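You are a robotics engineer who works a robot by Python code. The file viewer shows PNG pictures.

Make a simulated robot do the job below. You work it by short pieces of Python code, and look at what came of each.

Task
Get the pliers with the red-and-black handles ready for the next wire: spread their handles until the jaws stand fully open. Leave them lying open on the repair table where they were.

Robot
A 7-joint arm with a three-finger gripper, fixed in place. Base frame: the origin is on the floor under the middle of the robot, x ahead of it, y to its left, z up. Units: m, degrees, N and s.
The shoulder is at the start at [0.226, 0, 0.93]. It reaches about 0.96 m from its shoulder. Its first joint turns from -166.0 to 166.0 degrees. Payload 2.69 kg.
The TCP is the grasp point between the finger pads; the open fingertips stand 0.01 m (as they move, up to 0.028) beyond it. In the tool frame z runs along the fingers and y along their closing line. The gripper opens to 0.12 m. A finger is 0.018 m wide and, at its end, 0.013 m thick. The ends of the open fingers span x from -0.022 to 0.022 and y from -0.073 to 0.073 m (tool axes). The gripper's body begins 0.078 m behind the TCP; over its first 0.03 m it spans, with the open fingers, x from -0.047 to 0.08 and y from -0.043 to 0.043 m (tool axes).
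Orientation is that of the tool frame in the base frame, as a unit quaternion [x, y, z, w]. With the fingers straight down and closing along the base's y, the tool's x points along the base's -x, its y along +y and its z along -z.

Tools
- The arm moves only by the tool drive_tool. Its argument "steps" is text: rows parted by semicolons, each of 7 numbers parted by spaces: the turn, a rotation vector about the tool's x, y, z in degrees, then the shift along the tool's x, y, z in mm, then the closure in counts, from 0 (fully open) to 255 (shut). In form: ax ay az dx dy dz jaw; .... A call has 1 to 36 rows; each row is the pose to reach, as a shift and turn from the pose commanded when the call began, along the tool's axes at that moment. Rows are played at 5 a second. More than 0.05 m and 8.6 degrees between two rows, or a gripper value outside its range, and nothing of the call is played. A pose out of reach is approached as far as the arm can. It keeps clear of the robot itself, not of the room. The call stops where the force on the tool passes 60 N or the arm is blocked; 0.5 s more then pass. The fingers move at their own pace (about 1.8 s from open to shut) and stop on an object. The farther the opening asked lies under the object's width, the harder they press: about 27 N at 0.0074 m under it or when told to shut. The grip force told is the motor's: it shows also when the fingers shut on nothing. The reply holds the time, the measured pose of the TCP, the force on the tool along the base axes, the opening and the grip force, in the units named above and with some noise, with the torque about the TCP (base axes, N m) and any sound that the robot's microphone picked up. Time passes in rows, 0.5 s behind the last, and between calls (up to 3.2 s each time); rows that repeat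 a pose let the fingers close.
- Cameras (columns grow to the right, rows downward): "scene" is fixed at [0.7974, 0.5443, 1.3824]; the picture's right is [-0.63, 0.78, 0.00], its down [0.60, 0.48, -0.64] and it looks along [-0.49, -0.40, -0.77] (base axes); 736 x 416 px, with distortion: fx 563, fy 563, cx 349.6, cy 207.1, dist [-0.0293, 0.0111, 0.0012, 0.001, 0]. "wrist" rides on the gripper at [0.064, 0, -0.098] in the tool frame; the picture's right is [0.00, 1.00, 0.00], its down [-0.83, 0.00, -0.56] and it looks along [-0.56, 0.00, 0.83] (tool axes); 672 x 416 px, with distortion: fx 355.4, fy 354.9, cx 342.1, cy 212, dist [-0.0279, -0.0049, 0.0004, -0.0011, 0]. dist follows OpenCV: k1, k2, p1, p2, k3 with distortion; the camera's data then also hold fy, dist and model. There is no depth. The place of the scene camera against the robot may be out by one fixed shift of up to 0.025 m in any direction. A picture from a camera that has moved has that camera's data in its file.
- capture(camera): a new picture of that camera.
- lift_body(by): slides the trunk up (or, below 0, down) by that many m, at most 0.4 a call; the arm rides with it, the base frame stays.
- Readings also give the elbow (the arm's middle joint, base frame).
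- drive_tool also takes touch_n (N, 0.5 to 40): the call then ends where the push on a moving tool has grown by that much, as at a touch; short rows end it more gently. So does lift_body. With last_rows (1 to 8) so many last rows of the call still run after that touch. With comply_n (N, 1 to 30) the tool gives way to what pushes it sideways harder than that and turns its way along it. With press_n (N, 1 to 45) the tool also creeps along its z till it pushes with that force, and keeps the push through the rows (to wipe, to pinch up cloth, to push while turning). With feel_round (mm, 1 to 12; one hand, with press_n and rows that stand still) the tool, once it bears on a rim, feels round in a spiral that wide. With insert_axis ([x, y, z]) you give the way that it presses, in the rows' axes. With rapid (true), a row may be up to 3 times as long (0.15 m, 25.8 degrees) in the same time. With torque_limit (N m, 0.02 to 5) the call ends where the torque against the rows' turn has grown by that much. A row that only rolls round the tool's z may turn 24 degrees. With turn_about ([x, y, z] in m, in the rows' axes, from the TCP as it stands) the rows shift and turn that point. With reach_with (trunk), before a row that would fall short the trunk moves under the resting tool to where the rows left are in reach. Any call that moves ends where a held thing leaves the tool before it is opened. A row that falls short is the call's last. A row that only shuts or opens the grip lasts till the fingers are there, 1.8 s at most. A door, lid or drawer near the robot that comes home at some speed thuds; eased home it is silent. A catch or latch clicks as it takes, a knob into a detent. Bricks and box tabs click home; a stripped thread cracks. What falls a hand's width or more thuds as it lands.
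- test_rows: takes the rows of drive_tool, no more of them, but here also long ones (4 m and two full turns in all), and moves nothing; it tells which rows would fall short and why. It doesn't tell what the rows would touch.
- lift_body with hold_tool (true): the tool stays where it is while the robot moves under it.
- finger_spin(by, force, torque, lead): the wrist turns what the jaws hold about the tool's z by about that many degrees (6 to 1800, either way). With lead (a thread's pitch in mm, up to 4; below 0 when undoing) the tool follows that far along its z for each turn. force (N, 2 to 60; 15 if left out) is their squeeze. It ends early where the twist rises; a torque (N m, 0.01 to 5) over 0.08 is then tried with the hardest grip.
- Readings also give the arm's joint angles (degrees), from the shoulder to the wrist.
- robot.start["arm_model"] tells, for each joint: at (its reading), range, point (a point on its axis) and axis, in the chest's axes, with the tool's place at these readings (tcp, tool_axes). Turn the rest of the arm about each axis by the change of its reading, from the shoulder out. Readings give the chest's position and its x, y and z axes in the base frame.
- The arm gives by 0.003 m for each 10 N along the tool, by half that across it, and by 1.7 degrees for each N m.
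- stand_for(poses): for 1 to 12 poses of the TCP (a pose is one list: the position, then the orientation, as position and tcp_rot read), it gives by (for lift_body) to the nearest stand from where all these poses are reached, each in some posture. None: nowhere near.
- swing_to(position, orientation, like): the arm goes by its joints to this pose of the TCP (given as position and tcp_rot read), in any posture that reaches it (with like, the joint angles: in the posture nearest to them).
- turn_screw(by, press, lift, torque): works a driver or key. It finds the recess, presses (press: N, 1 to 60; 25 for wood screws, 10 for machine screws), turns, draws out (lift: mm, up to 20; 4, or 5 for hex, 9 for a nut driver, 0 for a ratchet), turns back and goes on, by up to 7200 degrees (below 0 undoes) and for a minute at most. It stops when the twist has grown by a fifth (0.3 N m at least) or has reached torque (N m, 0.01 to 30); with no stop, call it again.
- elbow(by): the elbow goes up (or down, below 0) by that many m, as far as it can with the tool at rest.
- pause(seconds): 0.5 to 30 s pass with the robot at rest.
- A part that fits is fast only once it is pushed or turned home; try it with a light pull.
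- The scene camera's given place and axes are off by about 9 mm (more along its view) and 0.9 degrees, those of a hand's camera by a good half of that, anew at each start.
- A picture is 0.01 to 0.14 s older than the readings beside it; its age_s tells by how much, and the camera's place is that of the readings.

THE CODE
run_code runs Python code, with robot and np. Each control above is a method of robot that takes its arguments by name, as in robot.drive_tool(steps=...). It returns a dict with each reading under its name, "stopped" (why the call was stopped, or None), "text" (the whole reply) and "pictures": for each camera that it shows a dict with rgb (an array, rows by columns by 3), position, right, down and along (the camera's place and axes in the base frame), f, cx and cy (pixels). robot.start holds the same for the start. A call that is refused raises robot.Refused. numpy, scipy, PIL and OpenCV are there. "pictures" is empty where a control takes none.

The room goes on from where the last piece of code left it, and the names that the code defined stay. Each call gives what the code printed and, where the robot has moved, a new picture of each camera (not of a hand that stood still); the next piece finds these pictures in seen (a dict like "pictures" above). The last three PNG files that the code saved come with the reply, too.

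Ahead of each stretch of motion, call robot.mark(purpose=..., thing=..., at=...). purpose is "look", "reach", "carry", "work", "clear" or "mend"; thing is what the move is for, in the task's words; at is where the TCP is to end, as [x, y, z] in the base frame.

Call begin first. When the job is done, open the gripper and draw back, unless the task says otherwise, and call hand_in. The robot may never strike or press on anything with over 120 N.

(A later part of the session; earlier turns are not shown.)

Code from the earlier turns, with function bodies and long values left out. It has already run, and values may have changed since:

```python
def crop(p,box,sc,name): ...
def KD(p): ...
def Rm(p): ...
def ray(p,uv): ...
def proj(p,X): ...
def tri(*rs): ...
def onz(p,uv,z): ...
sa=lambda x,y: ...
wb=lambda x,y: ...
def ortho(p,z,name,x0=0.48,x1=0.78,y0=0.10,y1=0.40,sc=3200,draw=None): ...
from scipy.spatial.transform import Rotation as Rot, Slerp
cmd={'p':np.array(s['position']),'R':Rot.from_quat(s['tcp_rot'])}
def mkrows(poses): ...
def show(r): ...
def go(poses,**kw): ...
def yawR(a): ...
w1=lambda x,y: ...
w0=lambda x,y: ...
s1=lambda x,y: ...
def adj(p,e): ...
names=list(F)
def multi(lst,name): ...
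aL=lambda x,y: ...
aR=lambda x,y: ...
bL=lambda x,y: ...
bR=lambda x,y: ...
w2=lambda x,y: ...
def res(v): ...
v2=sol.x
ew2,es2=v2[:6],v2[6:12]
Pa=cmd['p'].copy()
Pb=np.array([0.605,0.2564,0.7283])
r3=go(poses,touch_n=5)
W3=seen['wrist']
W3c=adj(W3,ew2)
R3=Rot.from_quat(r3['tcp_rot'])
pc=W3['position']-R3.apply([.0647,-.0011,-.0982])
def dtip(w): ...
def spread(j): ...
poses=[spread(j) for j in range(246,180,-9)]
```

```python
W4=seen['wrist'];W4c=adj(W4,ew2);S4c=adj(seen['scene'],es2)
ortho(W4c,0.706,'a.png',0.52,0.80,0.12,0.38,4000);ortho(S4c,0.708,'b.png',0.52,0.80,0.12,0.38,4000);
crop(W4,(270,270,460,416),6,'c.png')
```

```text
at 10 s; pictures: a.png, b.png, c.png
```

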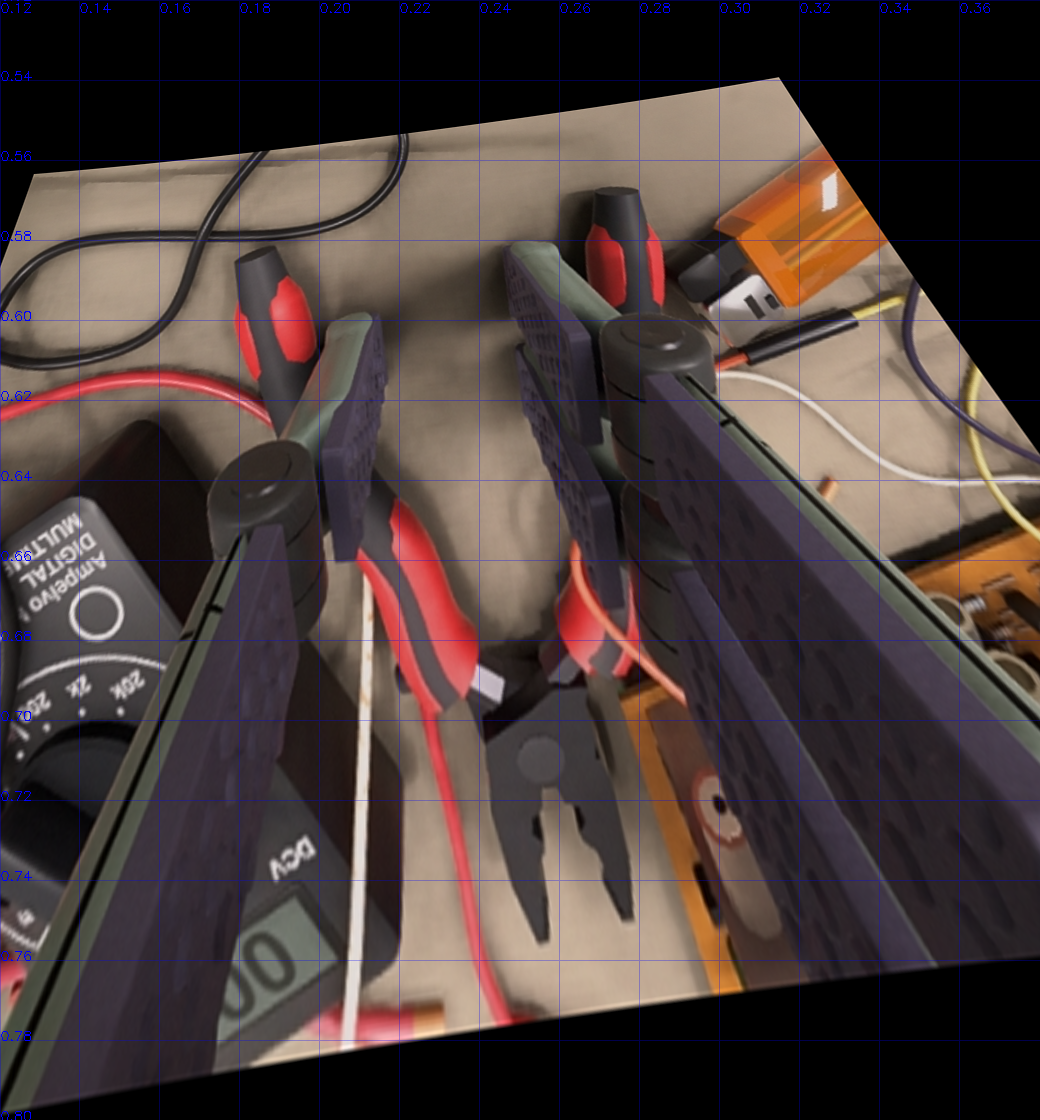

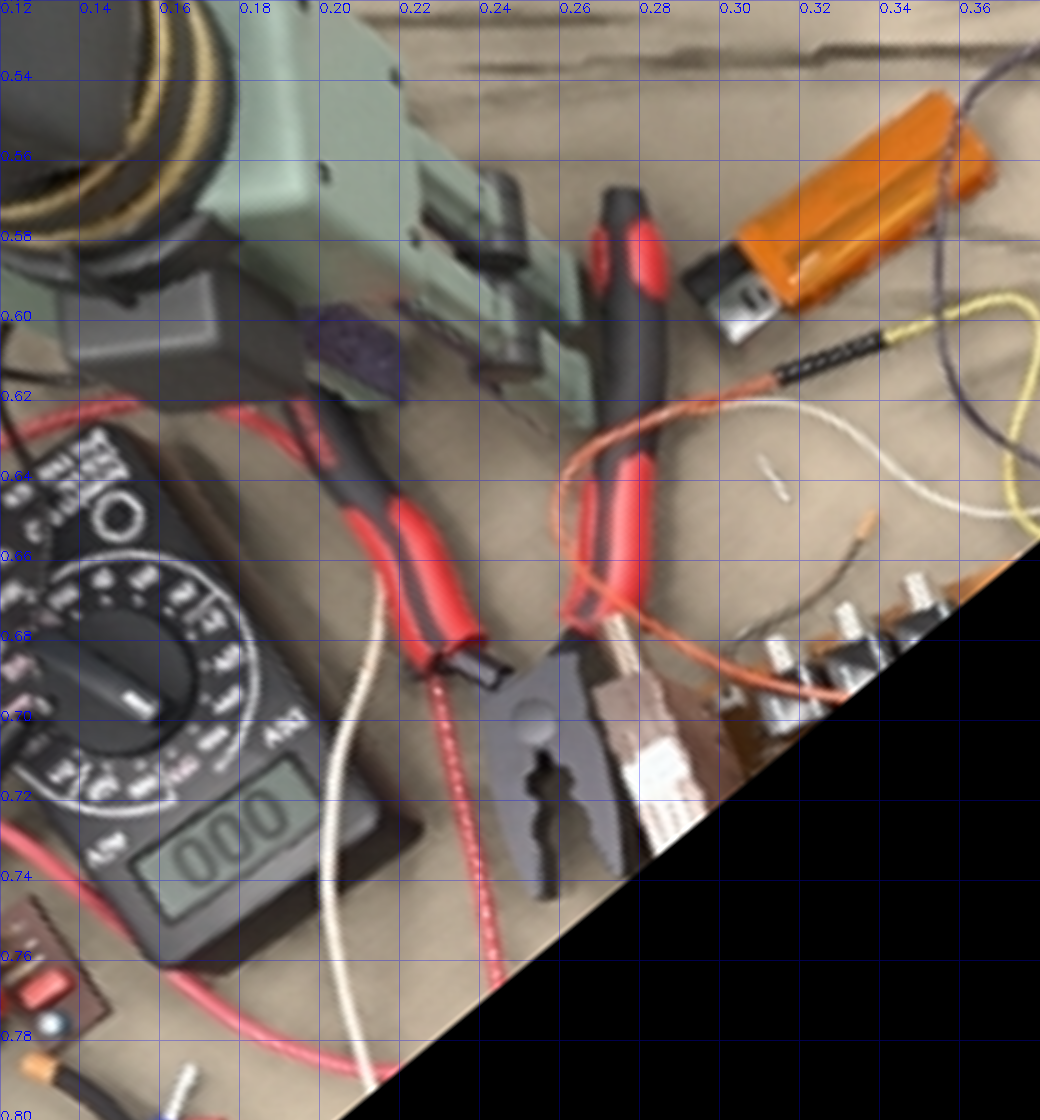

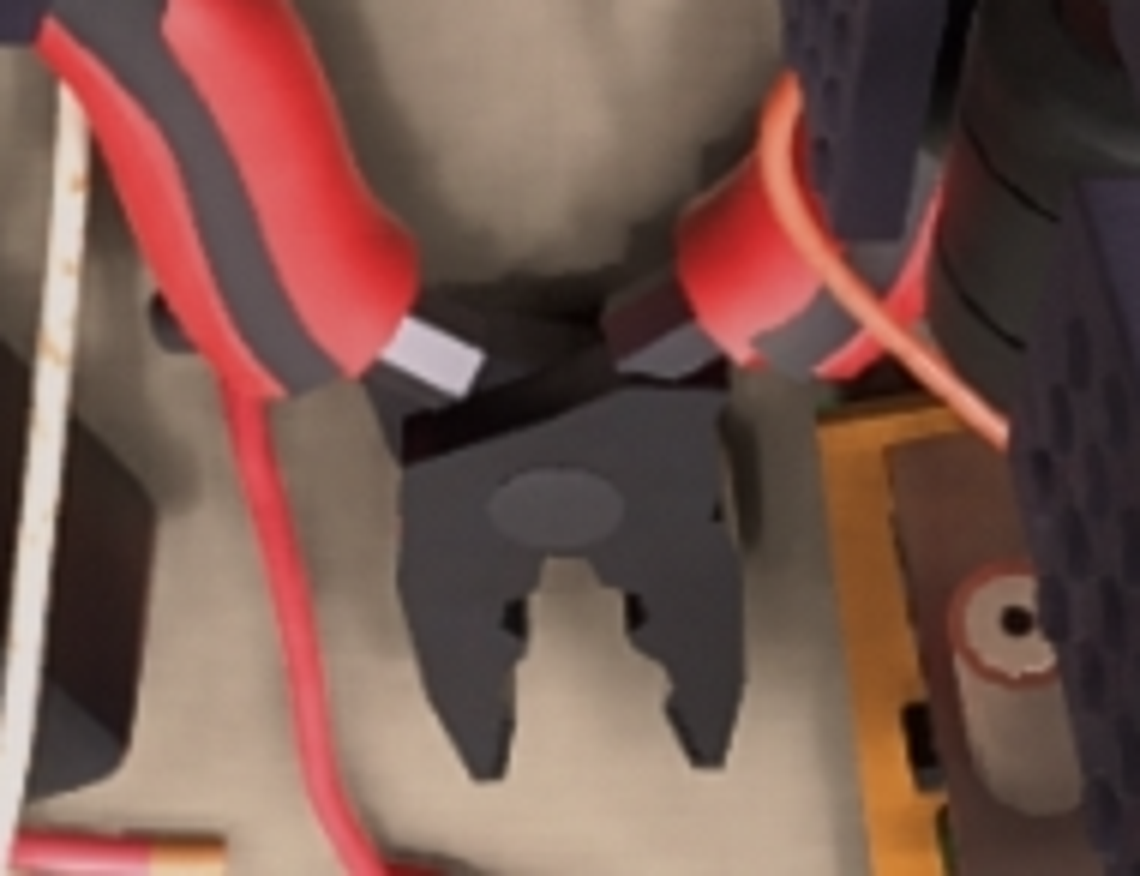

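```python
poses=[spread(j) for j in (174,165,156)]
print(poses[-1][0])
robot.mark(purpose='work',thing='handles of the pliers',at=poses[-1][0].tolist())
r5=go(poses,touch_n=10)
W5c=adj(r5['pictures']['wrist'],ew2) if 'wrist' in r5['pictures'] else adj(robot.capture(camera='wrist')['pictures']['wrist'],ew2)
S5c=adj(robot.capture(camera='scene')['pictures']['scene'],es2)
ortho(W5c,0.706,'a.png',0.52,0.80,0.12,0.38,4000);ortho(S5c,0.708,'b.png',0.52,0.80,0.12,0.38,4000);
```

```text
[0.6091 0.2269 0.7278]
{'stopped': None, 'clock': 10.7, 'position': [0.6091, 0.2262, 0.7278], 'tcp_rot': [-0.088, 0.996, 0.002, 0.001], 'contact_force': [1.2, 1.9, 1.6], 'wrist_torque': [0.01, -0.04, 0.02], 'width': 0.0464, 'finger_force': 0.0, 'joint angles': [27.2, 94.4, -87.7, 115.1, -85.0, 90.0, -102.0], 'elbow': [0.5668, -0.1343, 0.9625], "joints allow a turn about the tool's z of": [280.0, -70.0], 'trunk travel left (down, up)': [-0.507, 0.106], 'chest position': [0.1265, 0.0006, 0.9297]}
at 11 s; pictures: scene, wrist, a.png, b.png
```

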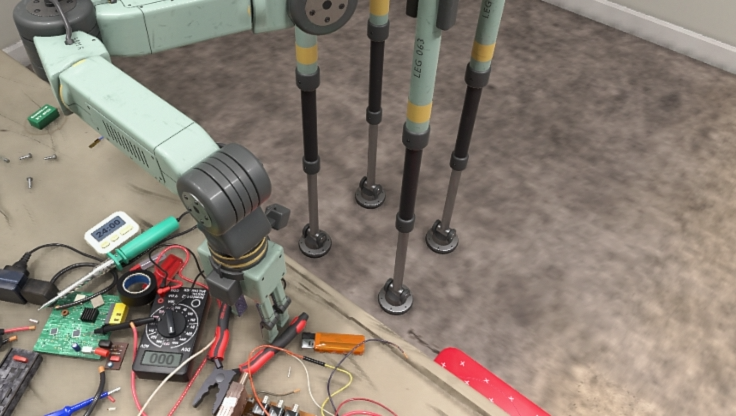

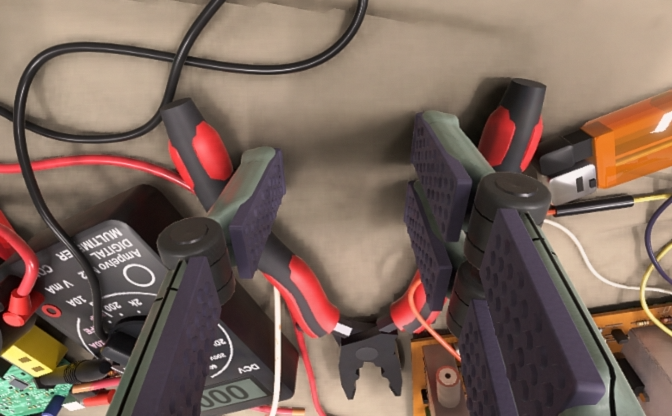

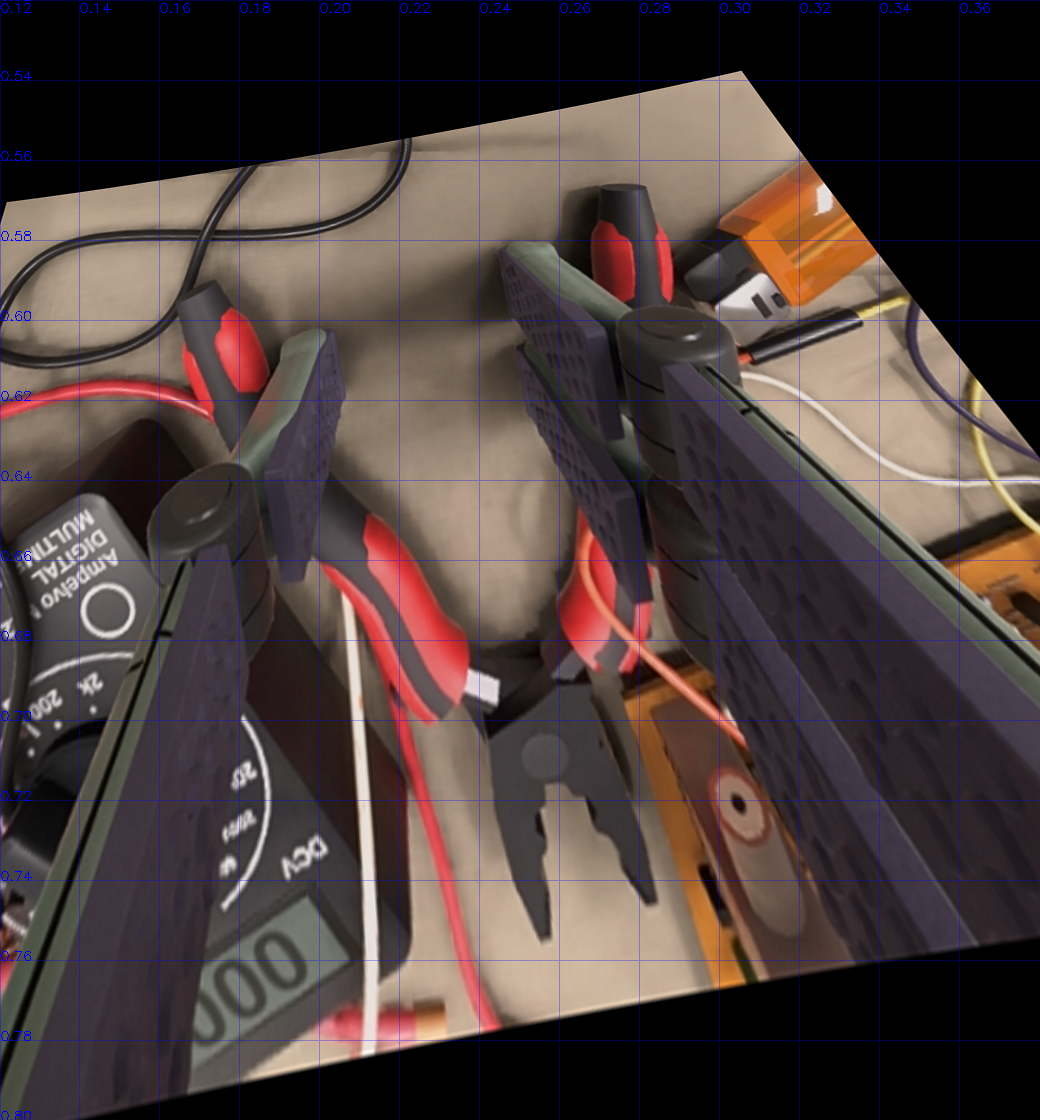

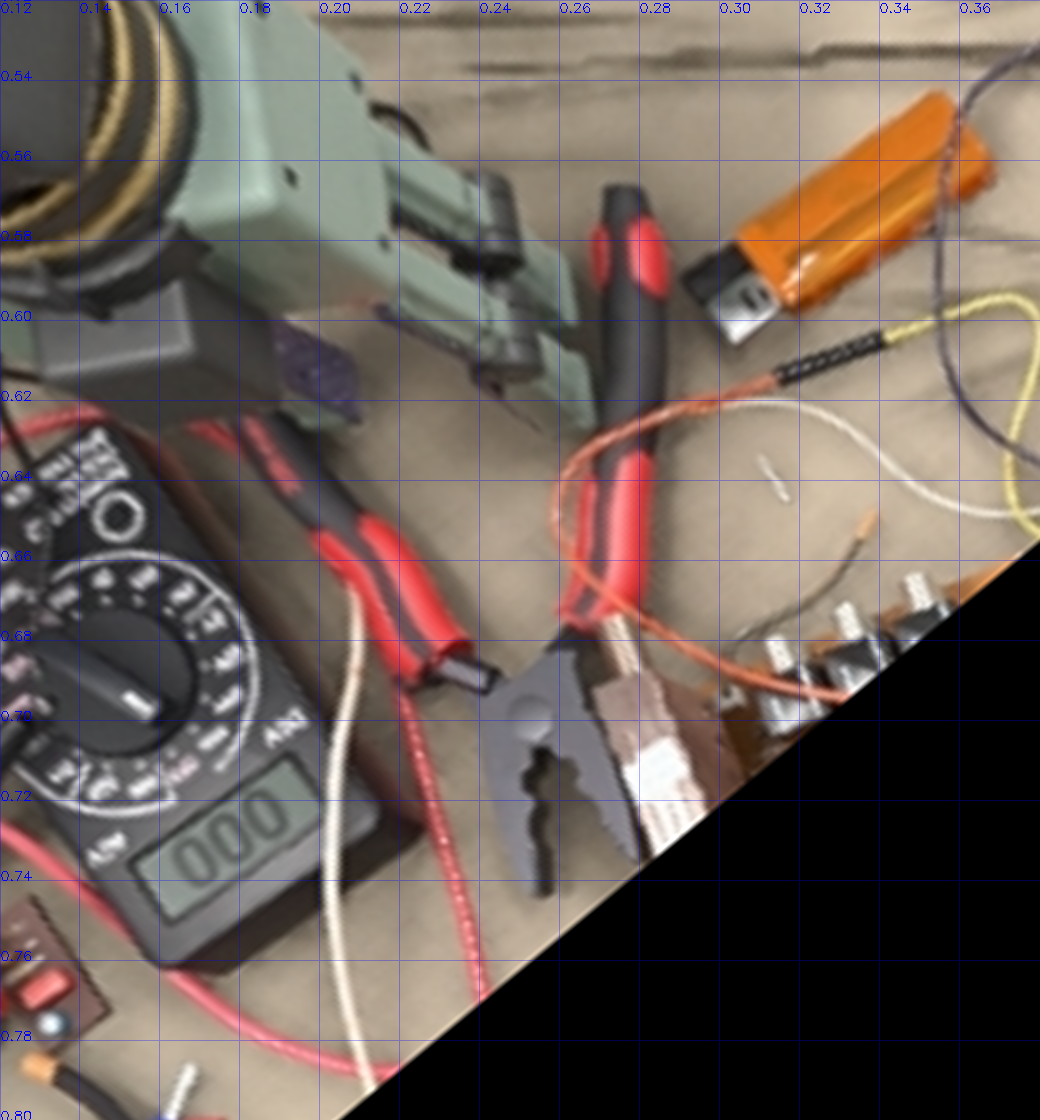

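```python
def spread2(j,B,a):
    w=(255-j)/255*.1203
    p=np.array([*B,0])-Rot.from_euler('z',a,degrees=True).apply([0.022,0.013+w/2,0]);p[2]=0.7286-(.028-dtip(w))
    return p,yawR(a),j
B5=np.array([0.6242,0.2666]);a5=10.3
poses=[spread2(156-9*i,B5+np.array([-.0006,.0005])*i,a5+0.9*i) for i in (1,2,3)]
print([p[0] for p in poses])
robot.mark(purpose='work',thing='handles of the pliers',at=poses[-1][0].tolist())
r6=go(poses,touch_n=10)
def views():
    Wc=adj(robot.capture(camera='wrist')['pictures']['wrist'],ew2);Sc=adj(robot.capture(camera='scene')['pictures']['scene'],es2)
    ortho(Wc,0.706,'a.png',0.52,0.80,0.12,0.38,4000);ortho(Sc,0.708,'b.png',0.52,0.80,0.12,0.38,4000);return Wc,Sc
W6c,S6c=views()
```

```text
[array([0.6095, 0.2251, 0.7278]), array([0.61  , 0.2233, 0.7274]), array([0.6106, 0.2215, 0.7269])]
{'stopped': None, 'clock': 11.7, 'position': [0.6106, 0.2184, 0.7276], 'tcp_rot': [-0.112, 0.994, 0.002, -0.001], 'contact_force': [-0.1, 0.5, -0.7], 'wrist_torque': [0.03, 0.03, 0.01], 'width': 0.059, 'finger_force': 0.0, 'joint angles': [28.3, 94.2, -87.7, 115.5, -85.1, 90.0, -105.6], 'elbow': [0.5591, -0.1401, 0.955], "joints allow a turn about the tool's z of": [280.0, -60.0], 'trunk travel left (down, up)': [-0.507, 0.106], 'chest position': [0.1266, 0.0006, 0.9297]}
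at 12 s; pictures: scene, wrist, a.png, b.png
```

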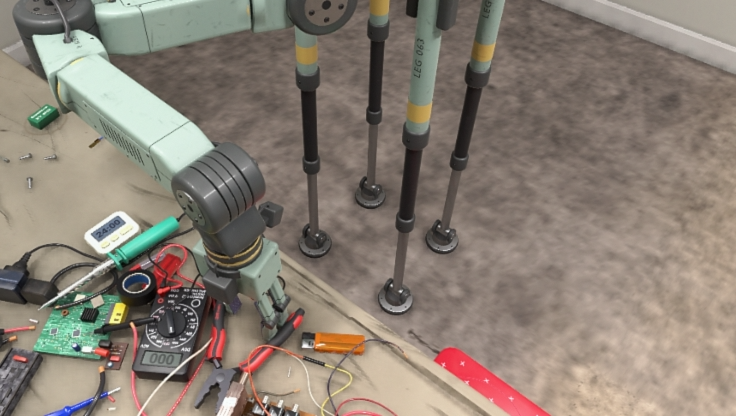

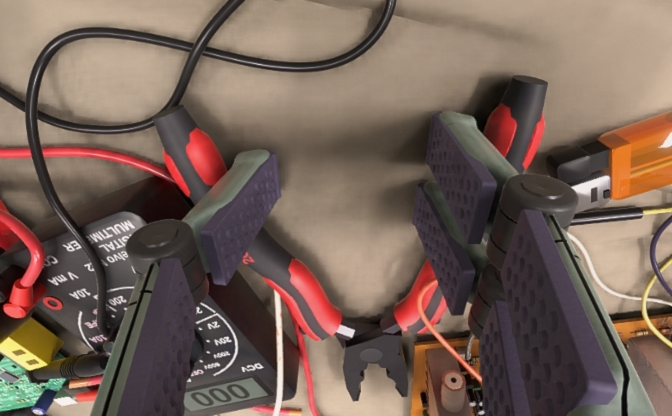

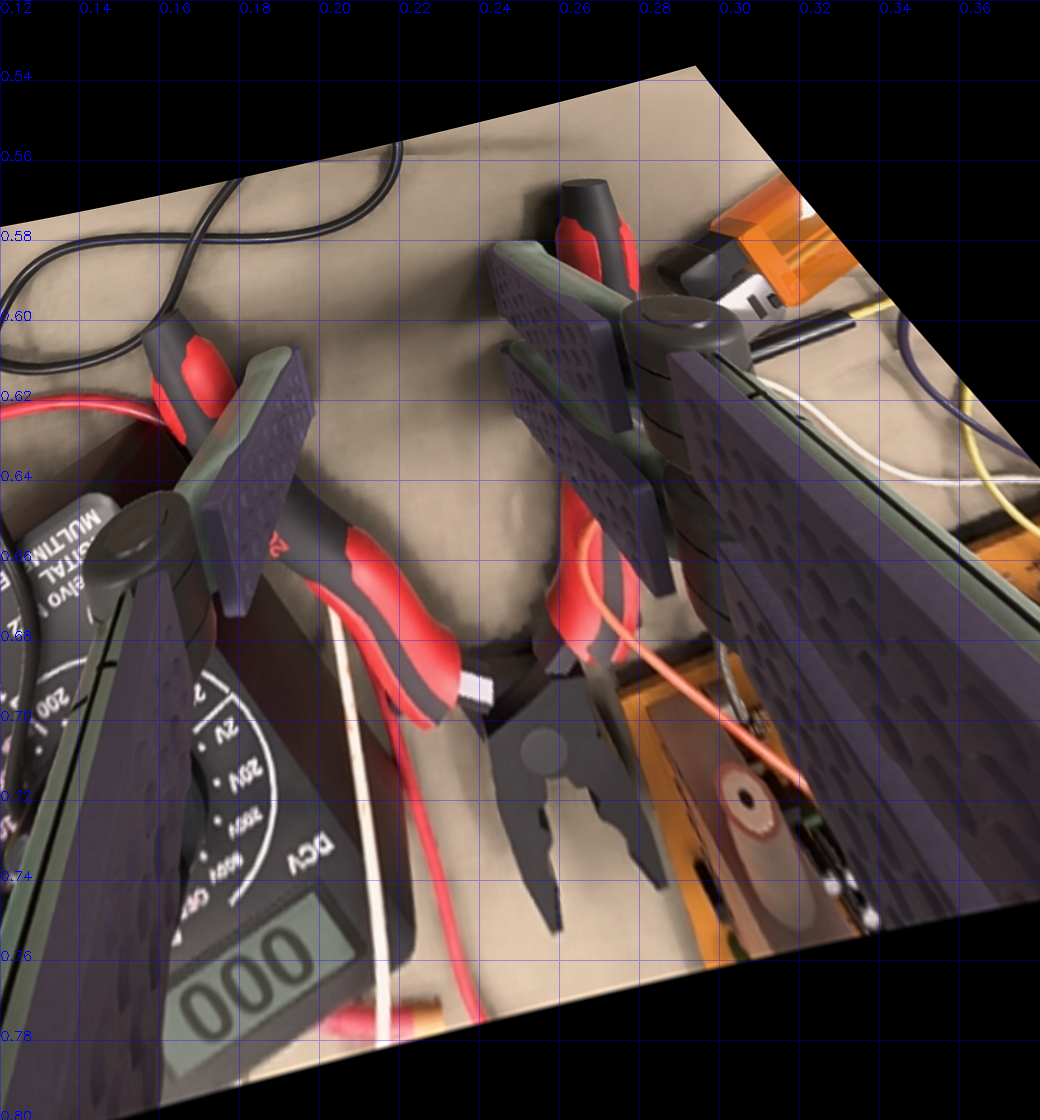

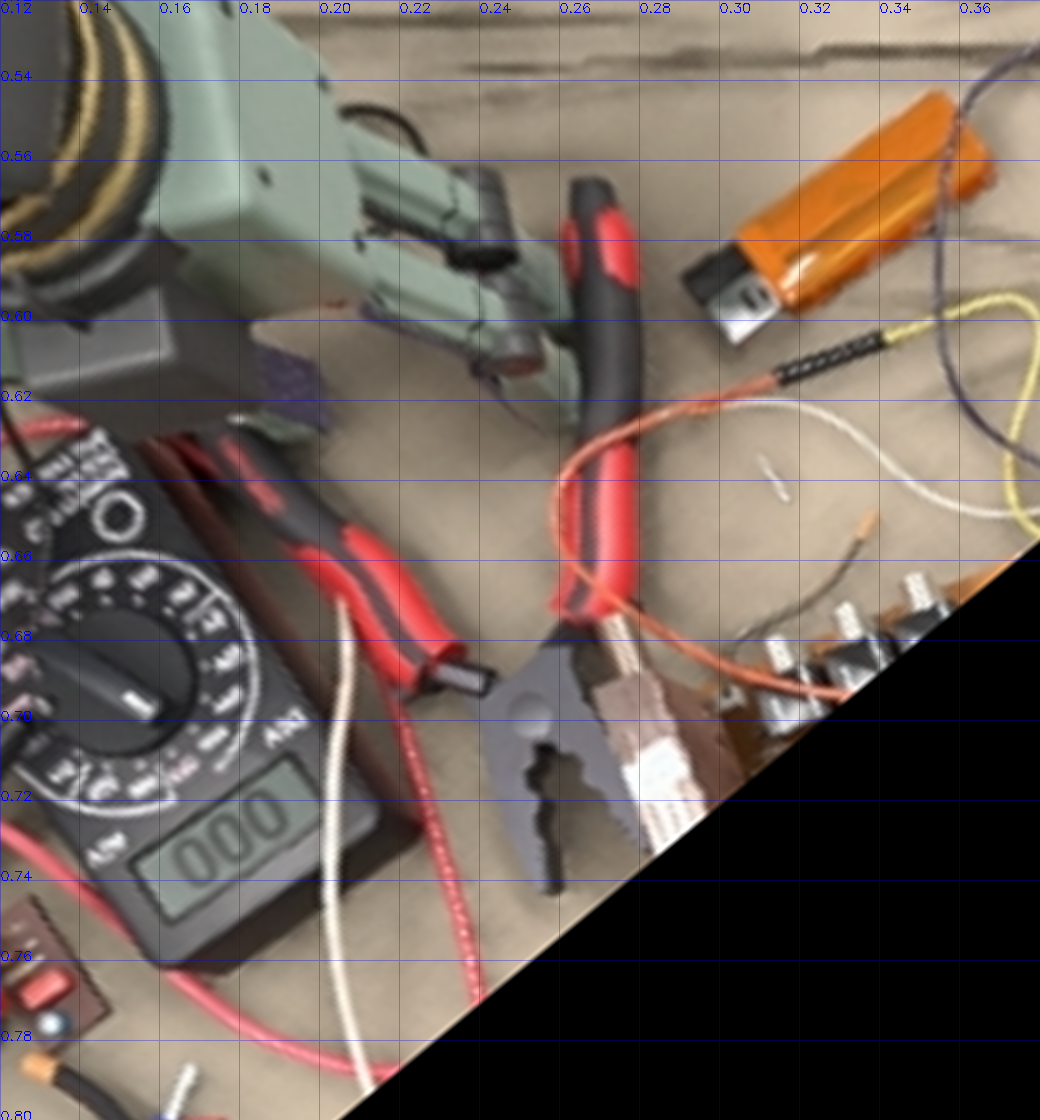

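```python
C=np.array([0.627,0.256,0]);Pa=cmd['p'].copy();poses=[]
for u in (.1,.3,.55,.8,.95,1):
    a=-9.5*u
    poses.append((C+Rot.from_euler('z',a,degrees=True).apply(Pa-C)-[0,0,.0003],yawR(13+a),122))
print(poses[-1][0])
robot.mark(purpose='work',thing='handles of the pliers',at=poses[-1][0].tolist())
r7=go(poses,touch_n=8)
W7c,S7c=views()
```

```text
[0.6051 0.2247 0.7266]
{'stopped': None, 'clock': 13.3, 'position': [0.6055, 0.2241, 0.7274], 'tcp_rot': [-0.03, 1.0, 0.001, 0.001], 'contact_force': [0.4, -1.3, -0.3], 'wrist_torque': [-0.05, 0.0, -0.04], 'width': 0.0616, 'finger_force': 0.1, 'joint angles': [27.7, 94.7, -87.9, 116.0, -84.9, 89.7, -95.0], 'elbow': [0.5587, -0.136, 0.9639], "joints allow a turn about the tool's z of": [270.0, -70.0], 'trunk travel left (down, up)': [-0.507, 0.106], 'chest position': [0.1266, 0.0005, 0.9297]}
at 13 s; pictures: scene, wrist, a.png, b.png
```

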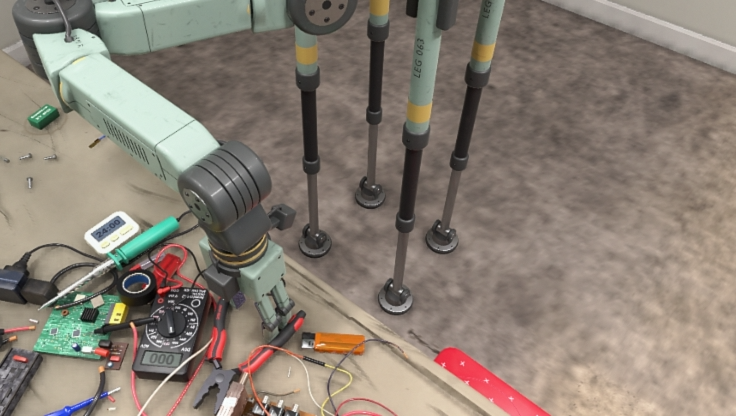

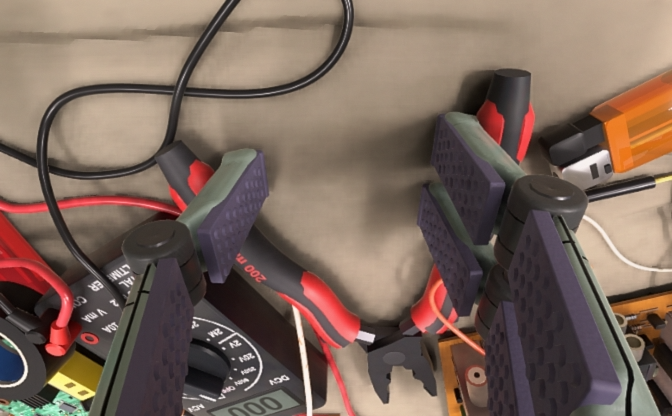

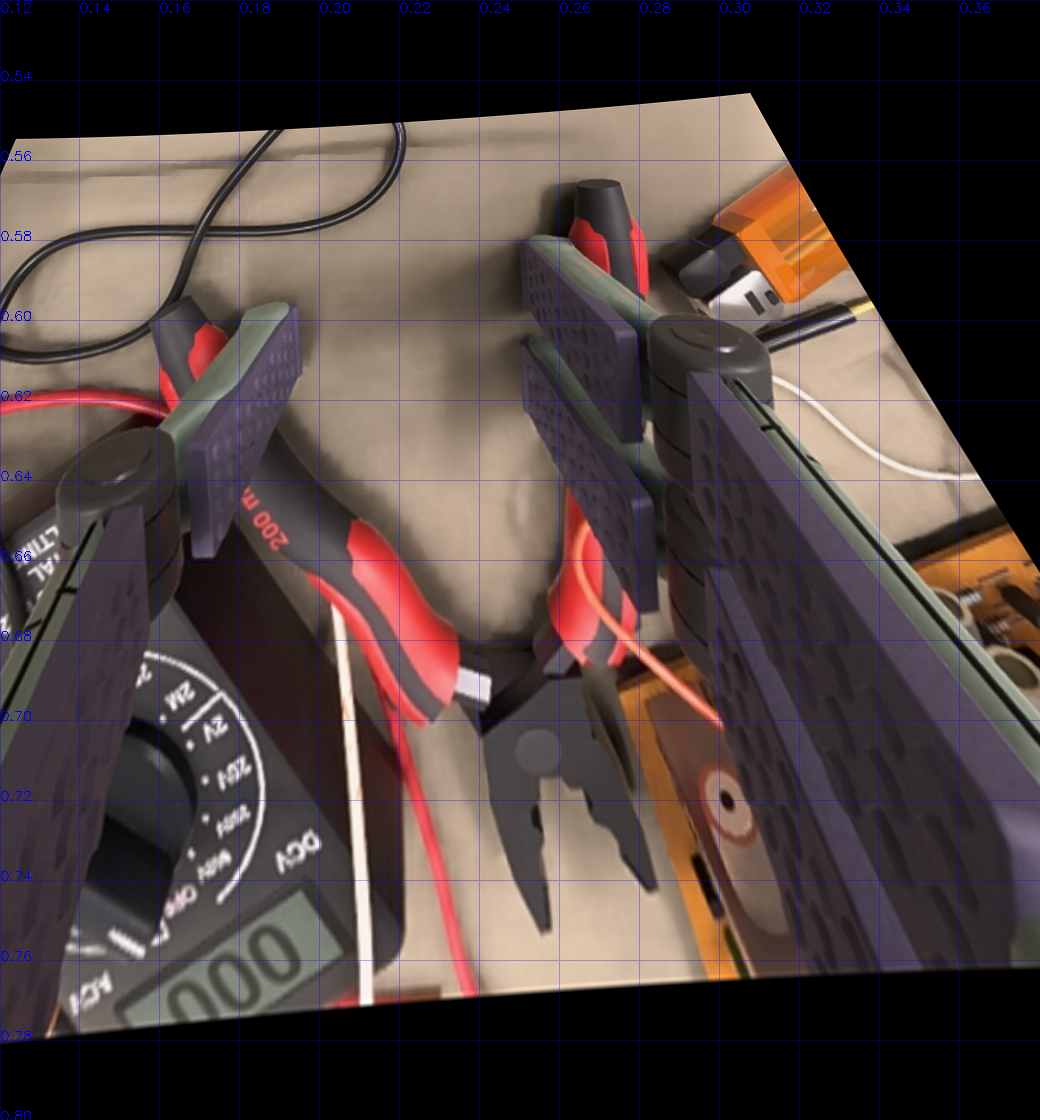

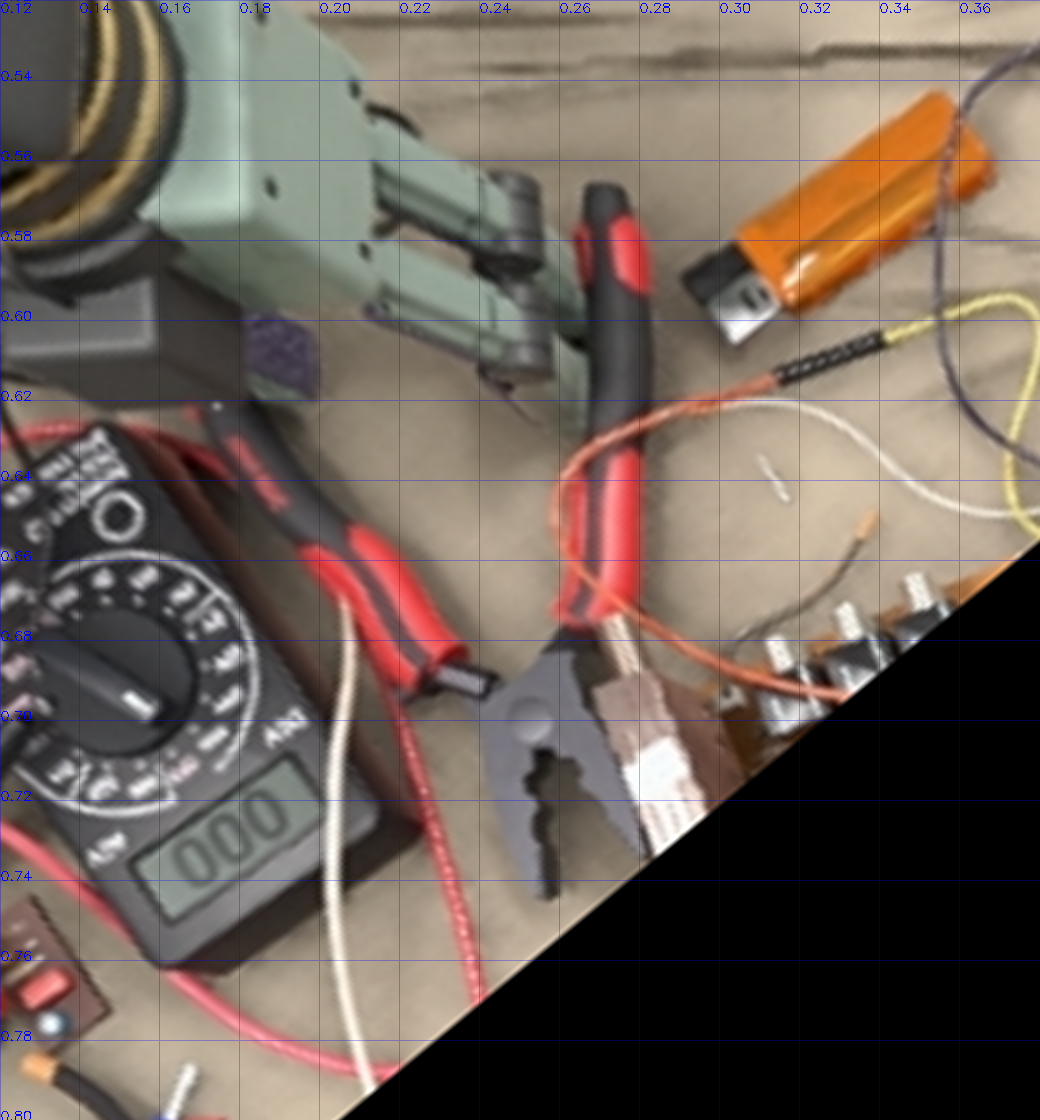

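```python
Ba=(cmd['p']+Rot.from_euler('z',3.5,degrees=True).apply([0.022,0.013+0.0627/2,0]))[:2];Bb=np.array([0.6245,0.2750]);print(Ba)
poses=[spread2(122+7*i,Ba+(Bb-Ba)*i/4,3.5*(1-i/4)) for i in (1,2,3,4)]
print([p[0] for p in poses])
robot.mark(purpose='work',thing='handles of the pliers',at=poses[-1][0].tolist())
r8=go(poses,touch_n=6)
W8c,S8c=views()
```

```text
[0.6244 0.2703]
[array([0.6044, 0.2278, 0.7269]), array([0.6037, 0.2309, 0.7273]), array([0.6031, 0.2341, 0.7276]), array([0.6025, 0.2372, 0.7279])]
{'stopped': None, 'clock': 14.4, 'position': [0.6025, 0.2365, 0.7289], 'tcp_rot': [0.001, 1.0, 0.0, 0.001], 'contact_force': [0.9, -0.1, 0.3], 'wrist_torque': [-0.05, 0.0, -0.03], 'width': 0.0494, 'finger_force': 0.1, 'joint angles': [25.7, 95.1, -88.0, 115.1, -84.6, 89.7, -90.4], 'elbow': [0.5656, -0.1237, 0.9617], "joints allow a turn about the tool's z of": [270.0, -80.0], 'trunk travel left (down, up)': [-0.507, 0.106], 'chest position': [0.1266, 0.0006, 0.9297]}
at 14 s; pictures: scene, wrist, a.png, b.png
```

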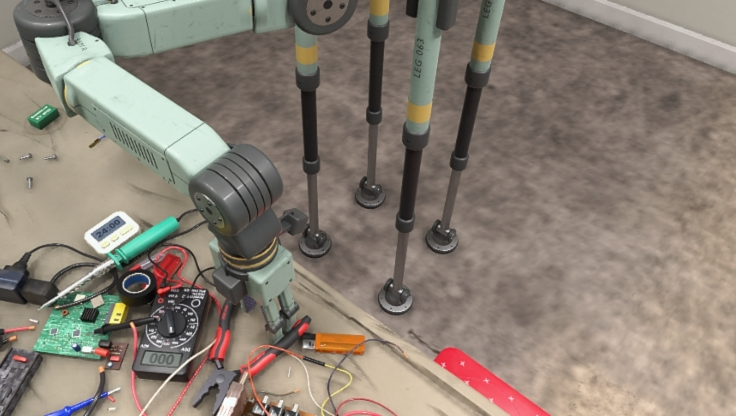

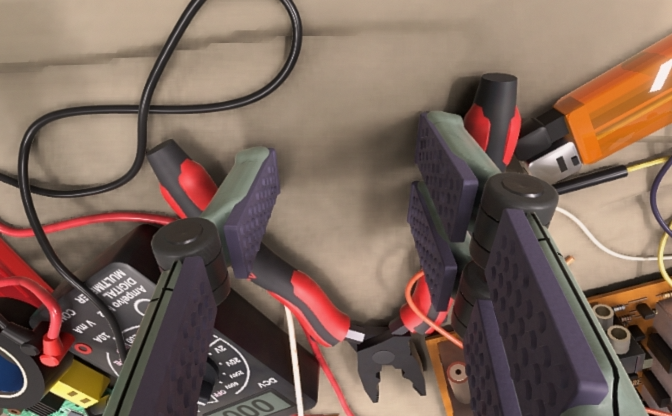

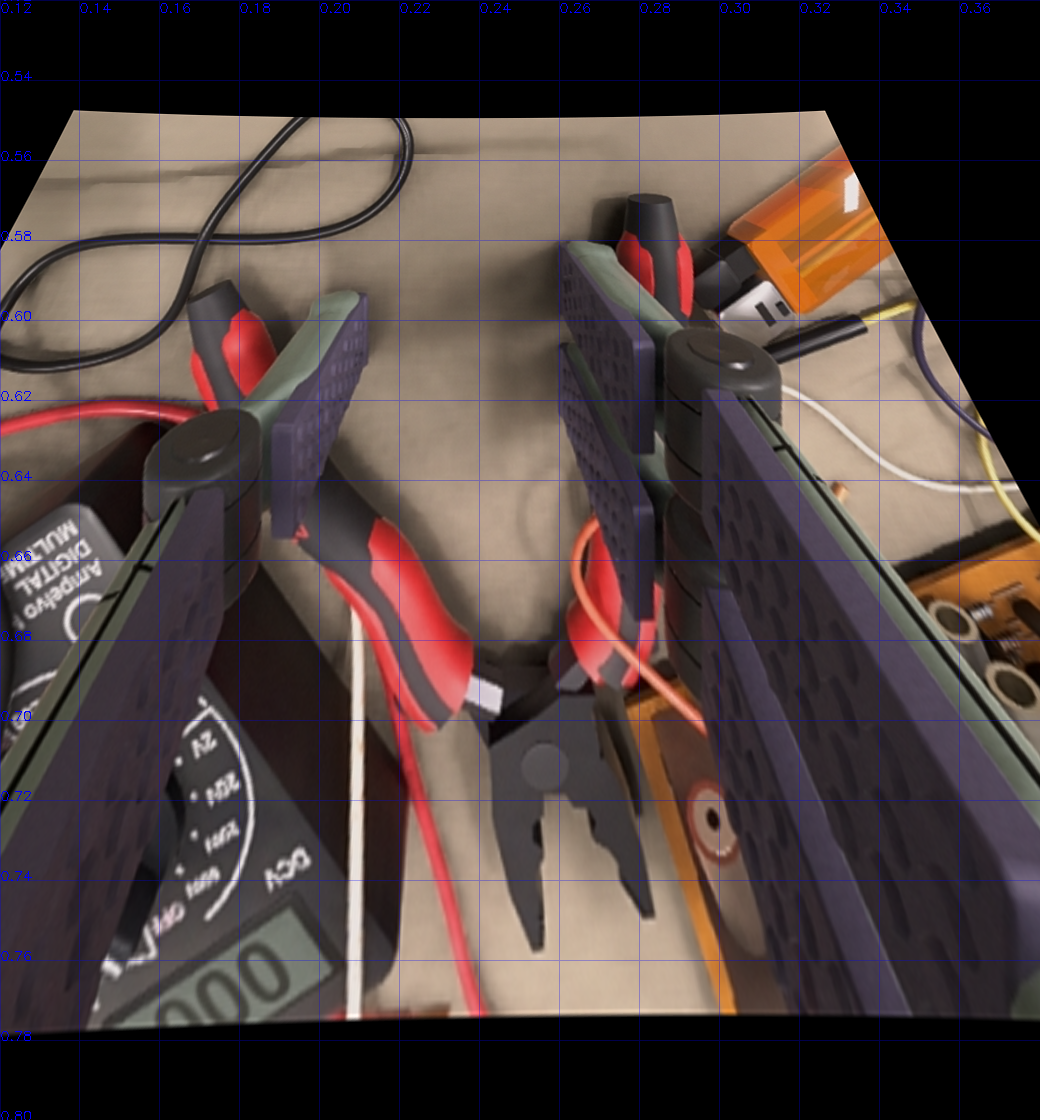

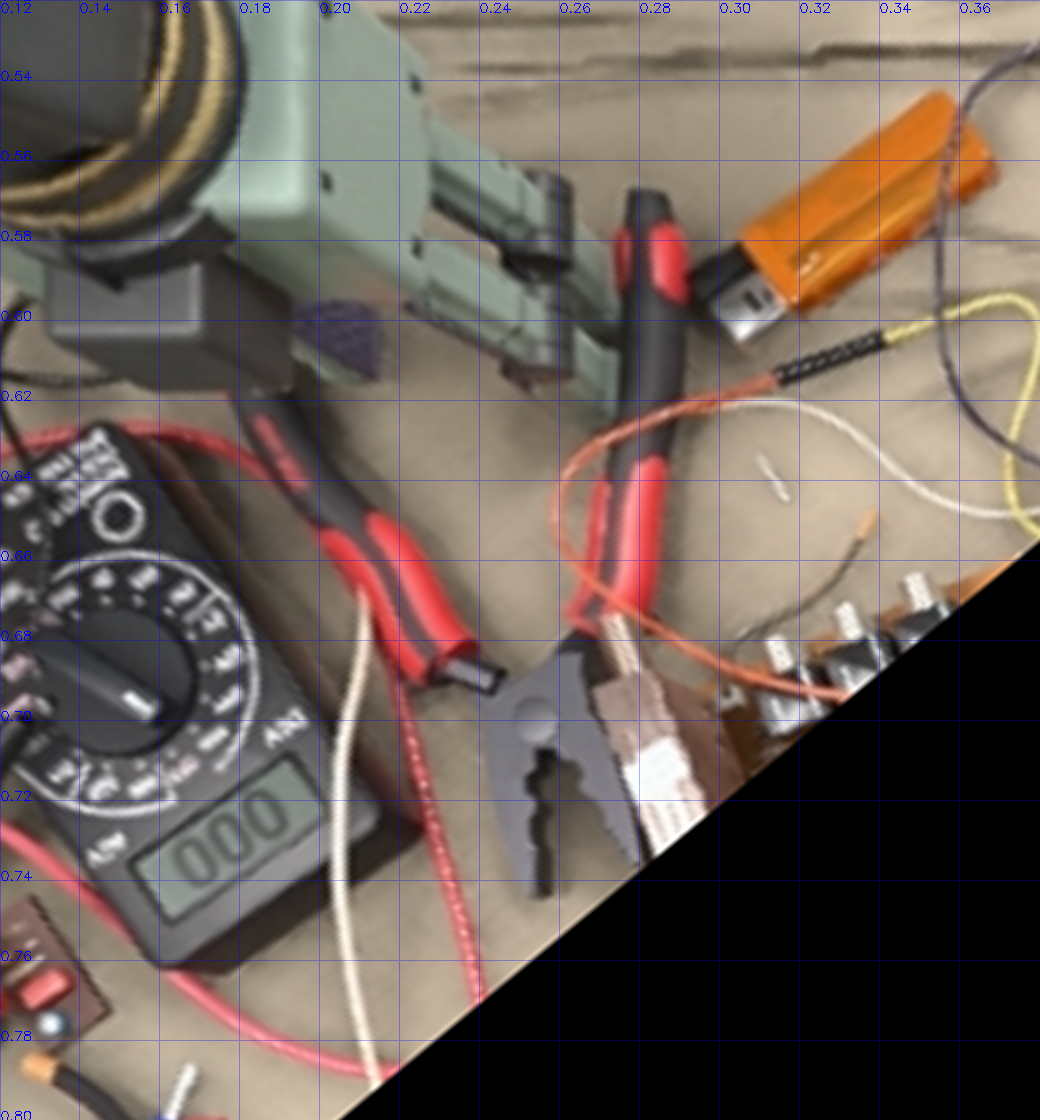

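```python
Pa=cmd['p'].copy()
poses=[(Pa+[0,.0014,0],yawR(0),150),(Pa+[0,.0028,0],yawR(-0.7),150)]
robot.mark(purpose='work',thing='handles of the pliers',at=poses[-1][0].tolist())
r9=go(poses,touch_n=6)
Pa=cmd['p'].copy();Pe=np.array([0.55,0.24,0.865])
poses=[(Pa+[0,0,.0004],yawR(0),162),(Pa+[0,0,.0015],yawR(0),174),(Pa+[0,0,.006],yawR(0),174),(Pa+[0,0,.016],yawR(0),174),(Pa+[-.002,0,.033],yawR(0),174),
(Pa+[-.008,0,.055],yawR(0),150),(Pa+[-.017,0,.078],yawR(0),120),(Pa+[-.028,0,.099],yawR(0),90),(Pa+[-.039,0,.117],yawR(0),60),(Pa+[-.048,0,.130],yawR(0),30),(Pe,yawR(0),0)]
robot.mark(purpose='clear',thing='pliers with the red-and-black handles',at=Pe.tolist())
r10=go(poses)
W10c,S10c=views()
```

```text
{'stopped': None, 'clock': 15.2, 'position': [0.6022, 0.2397, 0.7281], 'tcp_rot': [0.006, 1.0, -0.001, 0.0], 'contact_force': [-0.3, -0.9, 0.7], 'wrist_torque': [0.0, -0.03, -0.03], 'width': 0.0494, 'finger_force': 0.0, 'joint angles': [25.1, 95.2, -88.1, 114.9, -84.6, 89.7, -89.6], 'elbow': [0.5656, -0.1203, 0.9618], "joints allow a turn about the tool's z of": [270.0, -80.0], 'trunk travel left (down, up)': [-0.507, 0.106], 'chest position': [0.1266, 0.0006, 0.9297]}
{'stopped': None, 'clock': 17.9, 'position': [0.55, 0.2388, 0.8652], 'tcp_rot': [0.001, 1.0, 0.001, 0.002], 'contact_force': [-0.9, 0.3, 0.3], 'wrist_torque': [0.04, -0.02, 0.03], 'width': 0.1198, 'finger_force': 0.0, 'joint angles': [25.5, 105.3, -72.1, 117.2, -68.3, 98.2, -84.2], 'elbow': [0.5515, -0.1197, 1.0385], "joints allow a turn about the tool's z of": [260.0, -90.0], 'trunk travel left (down, up)': [-0.507, 0.106], 'chest position': [0.1266, 0.0006, 0.9297]}
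at 18 s; pictures: scene, wrist, a.png, b.png
```

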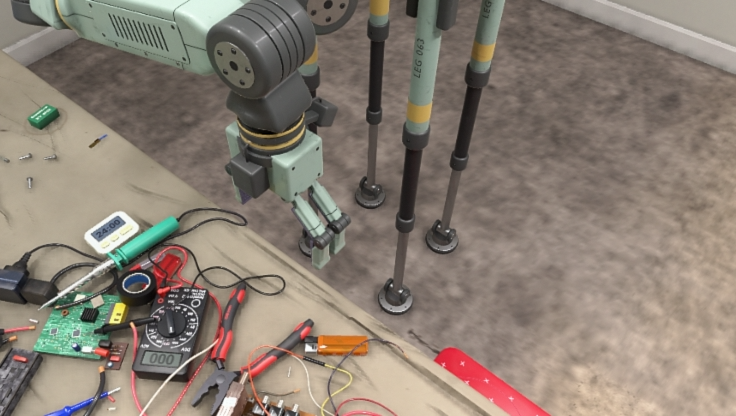

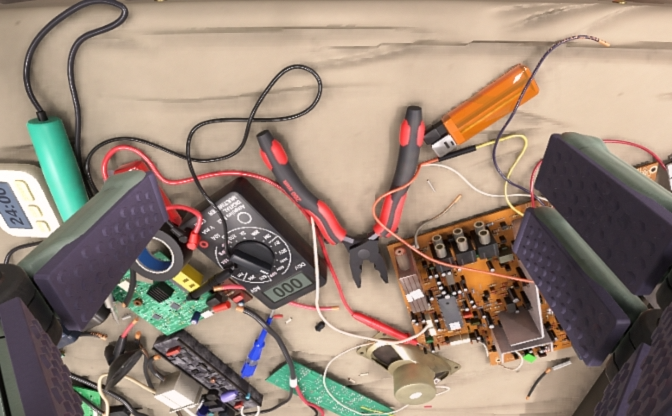

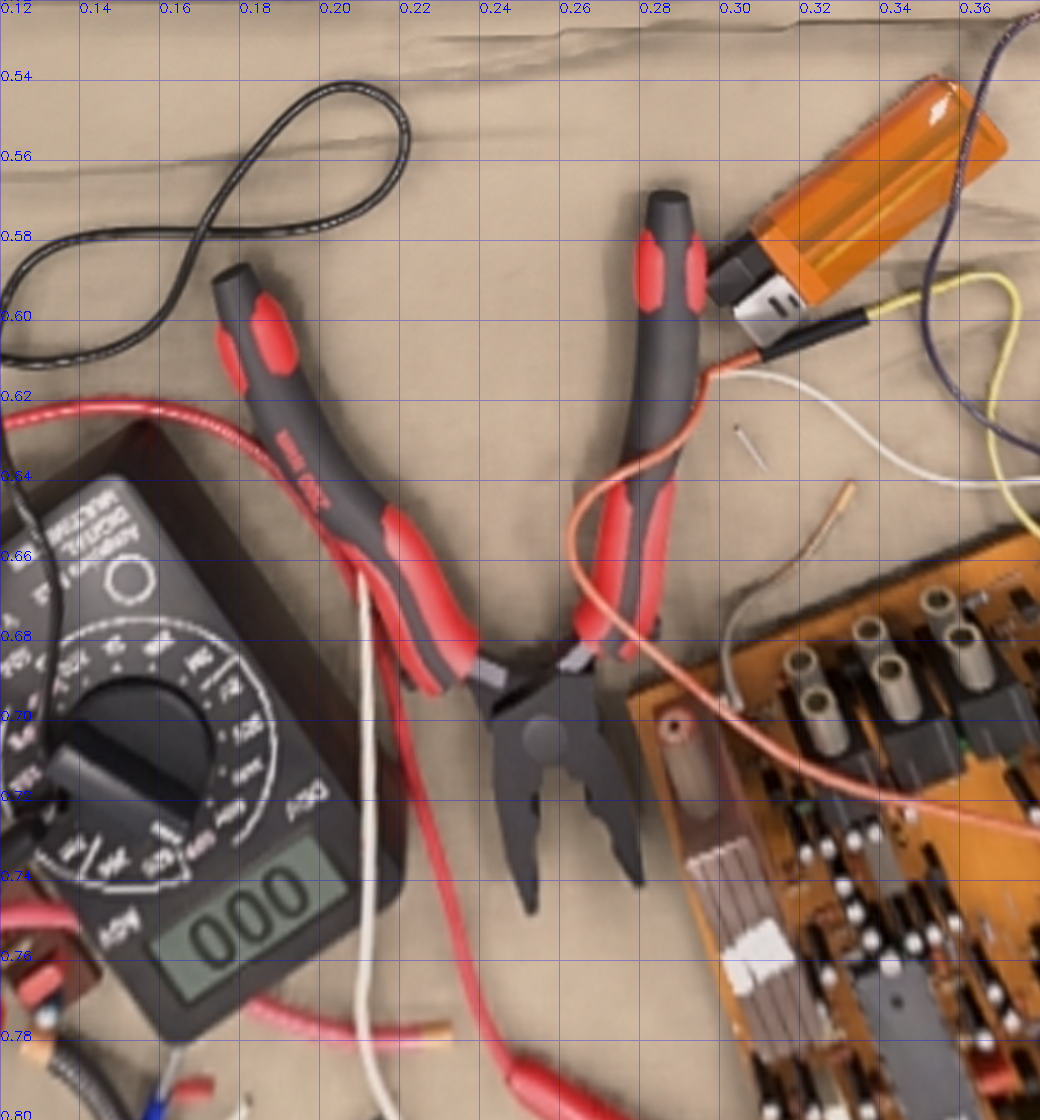

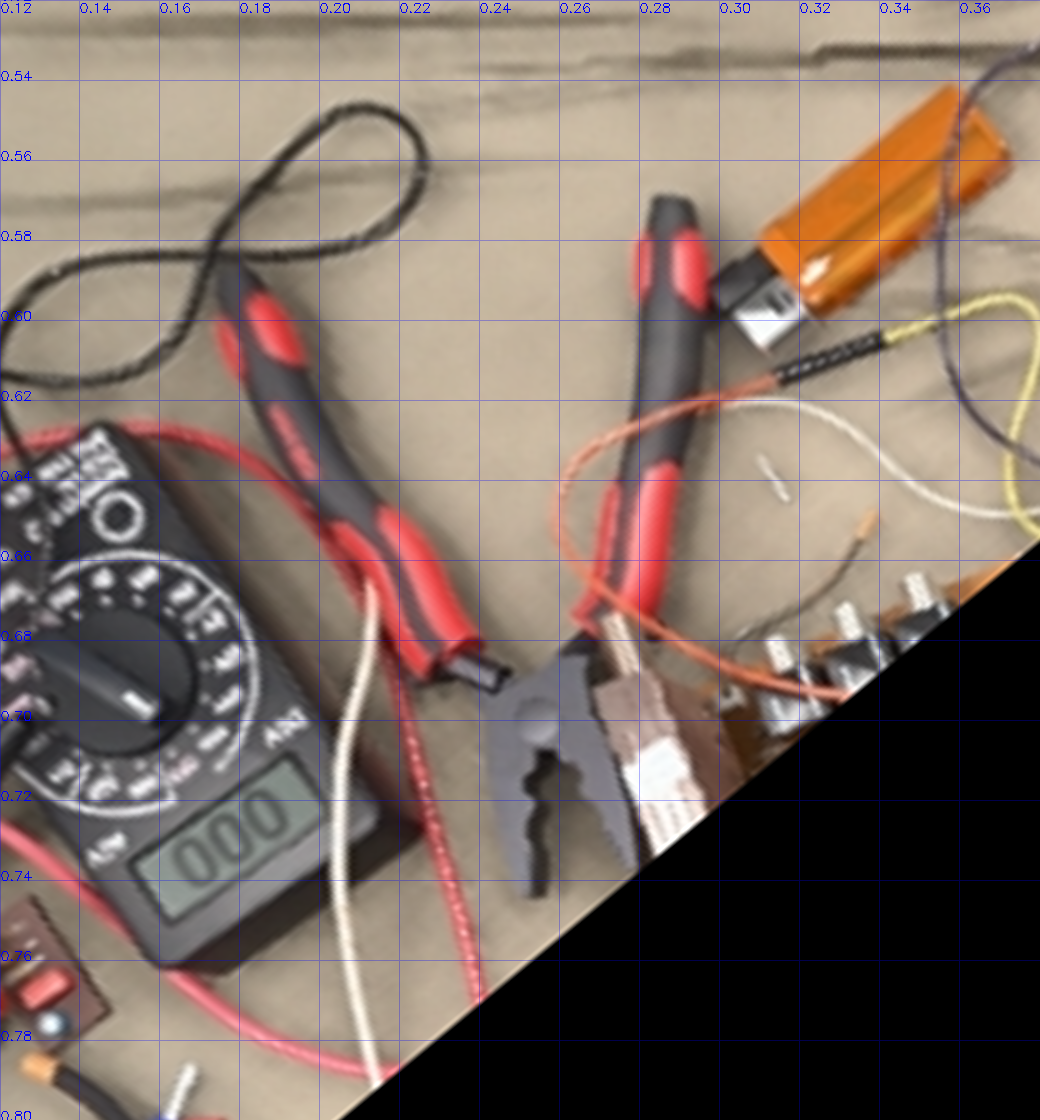

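Request:
hand_in()

```text
Handed in.
```

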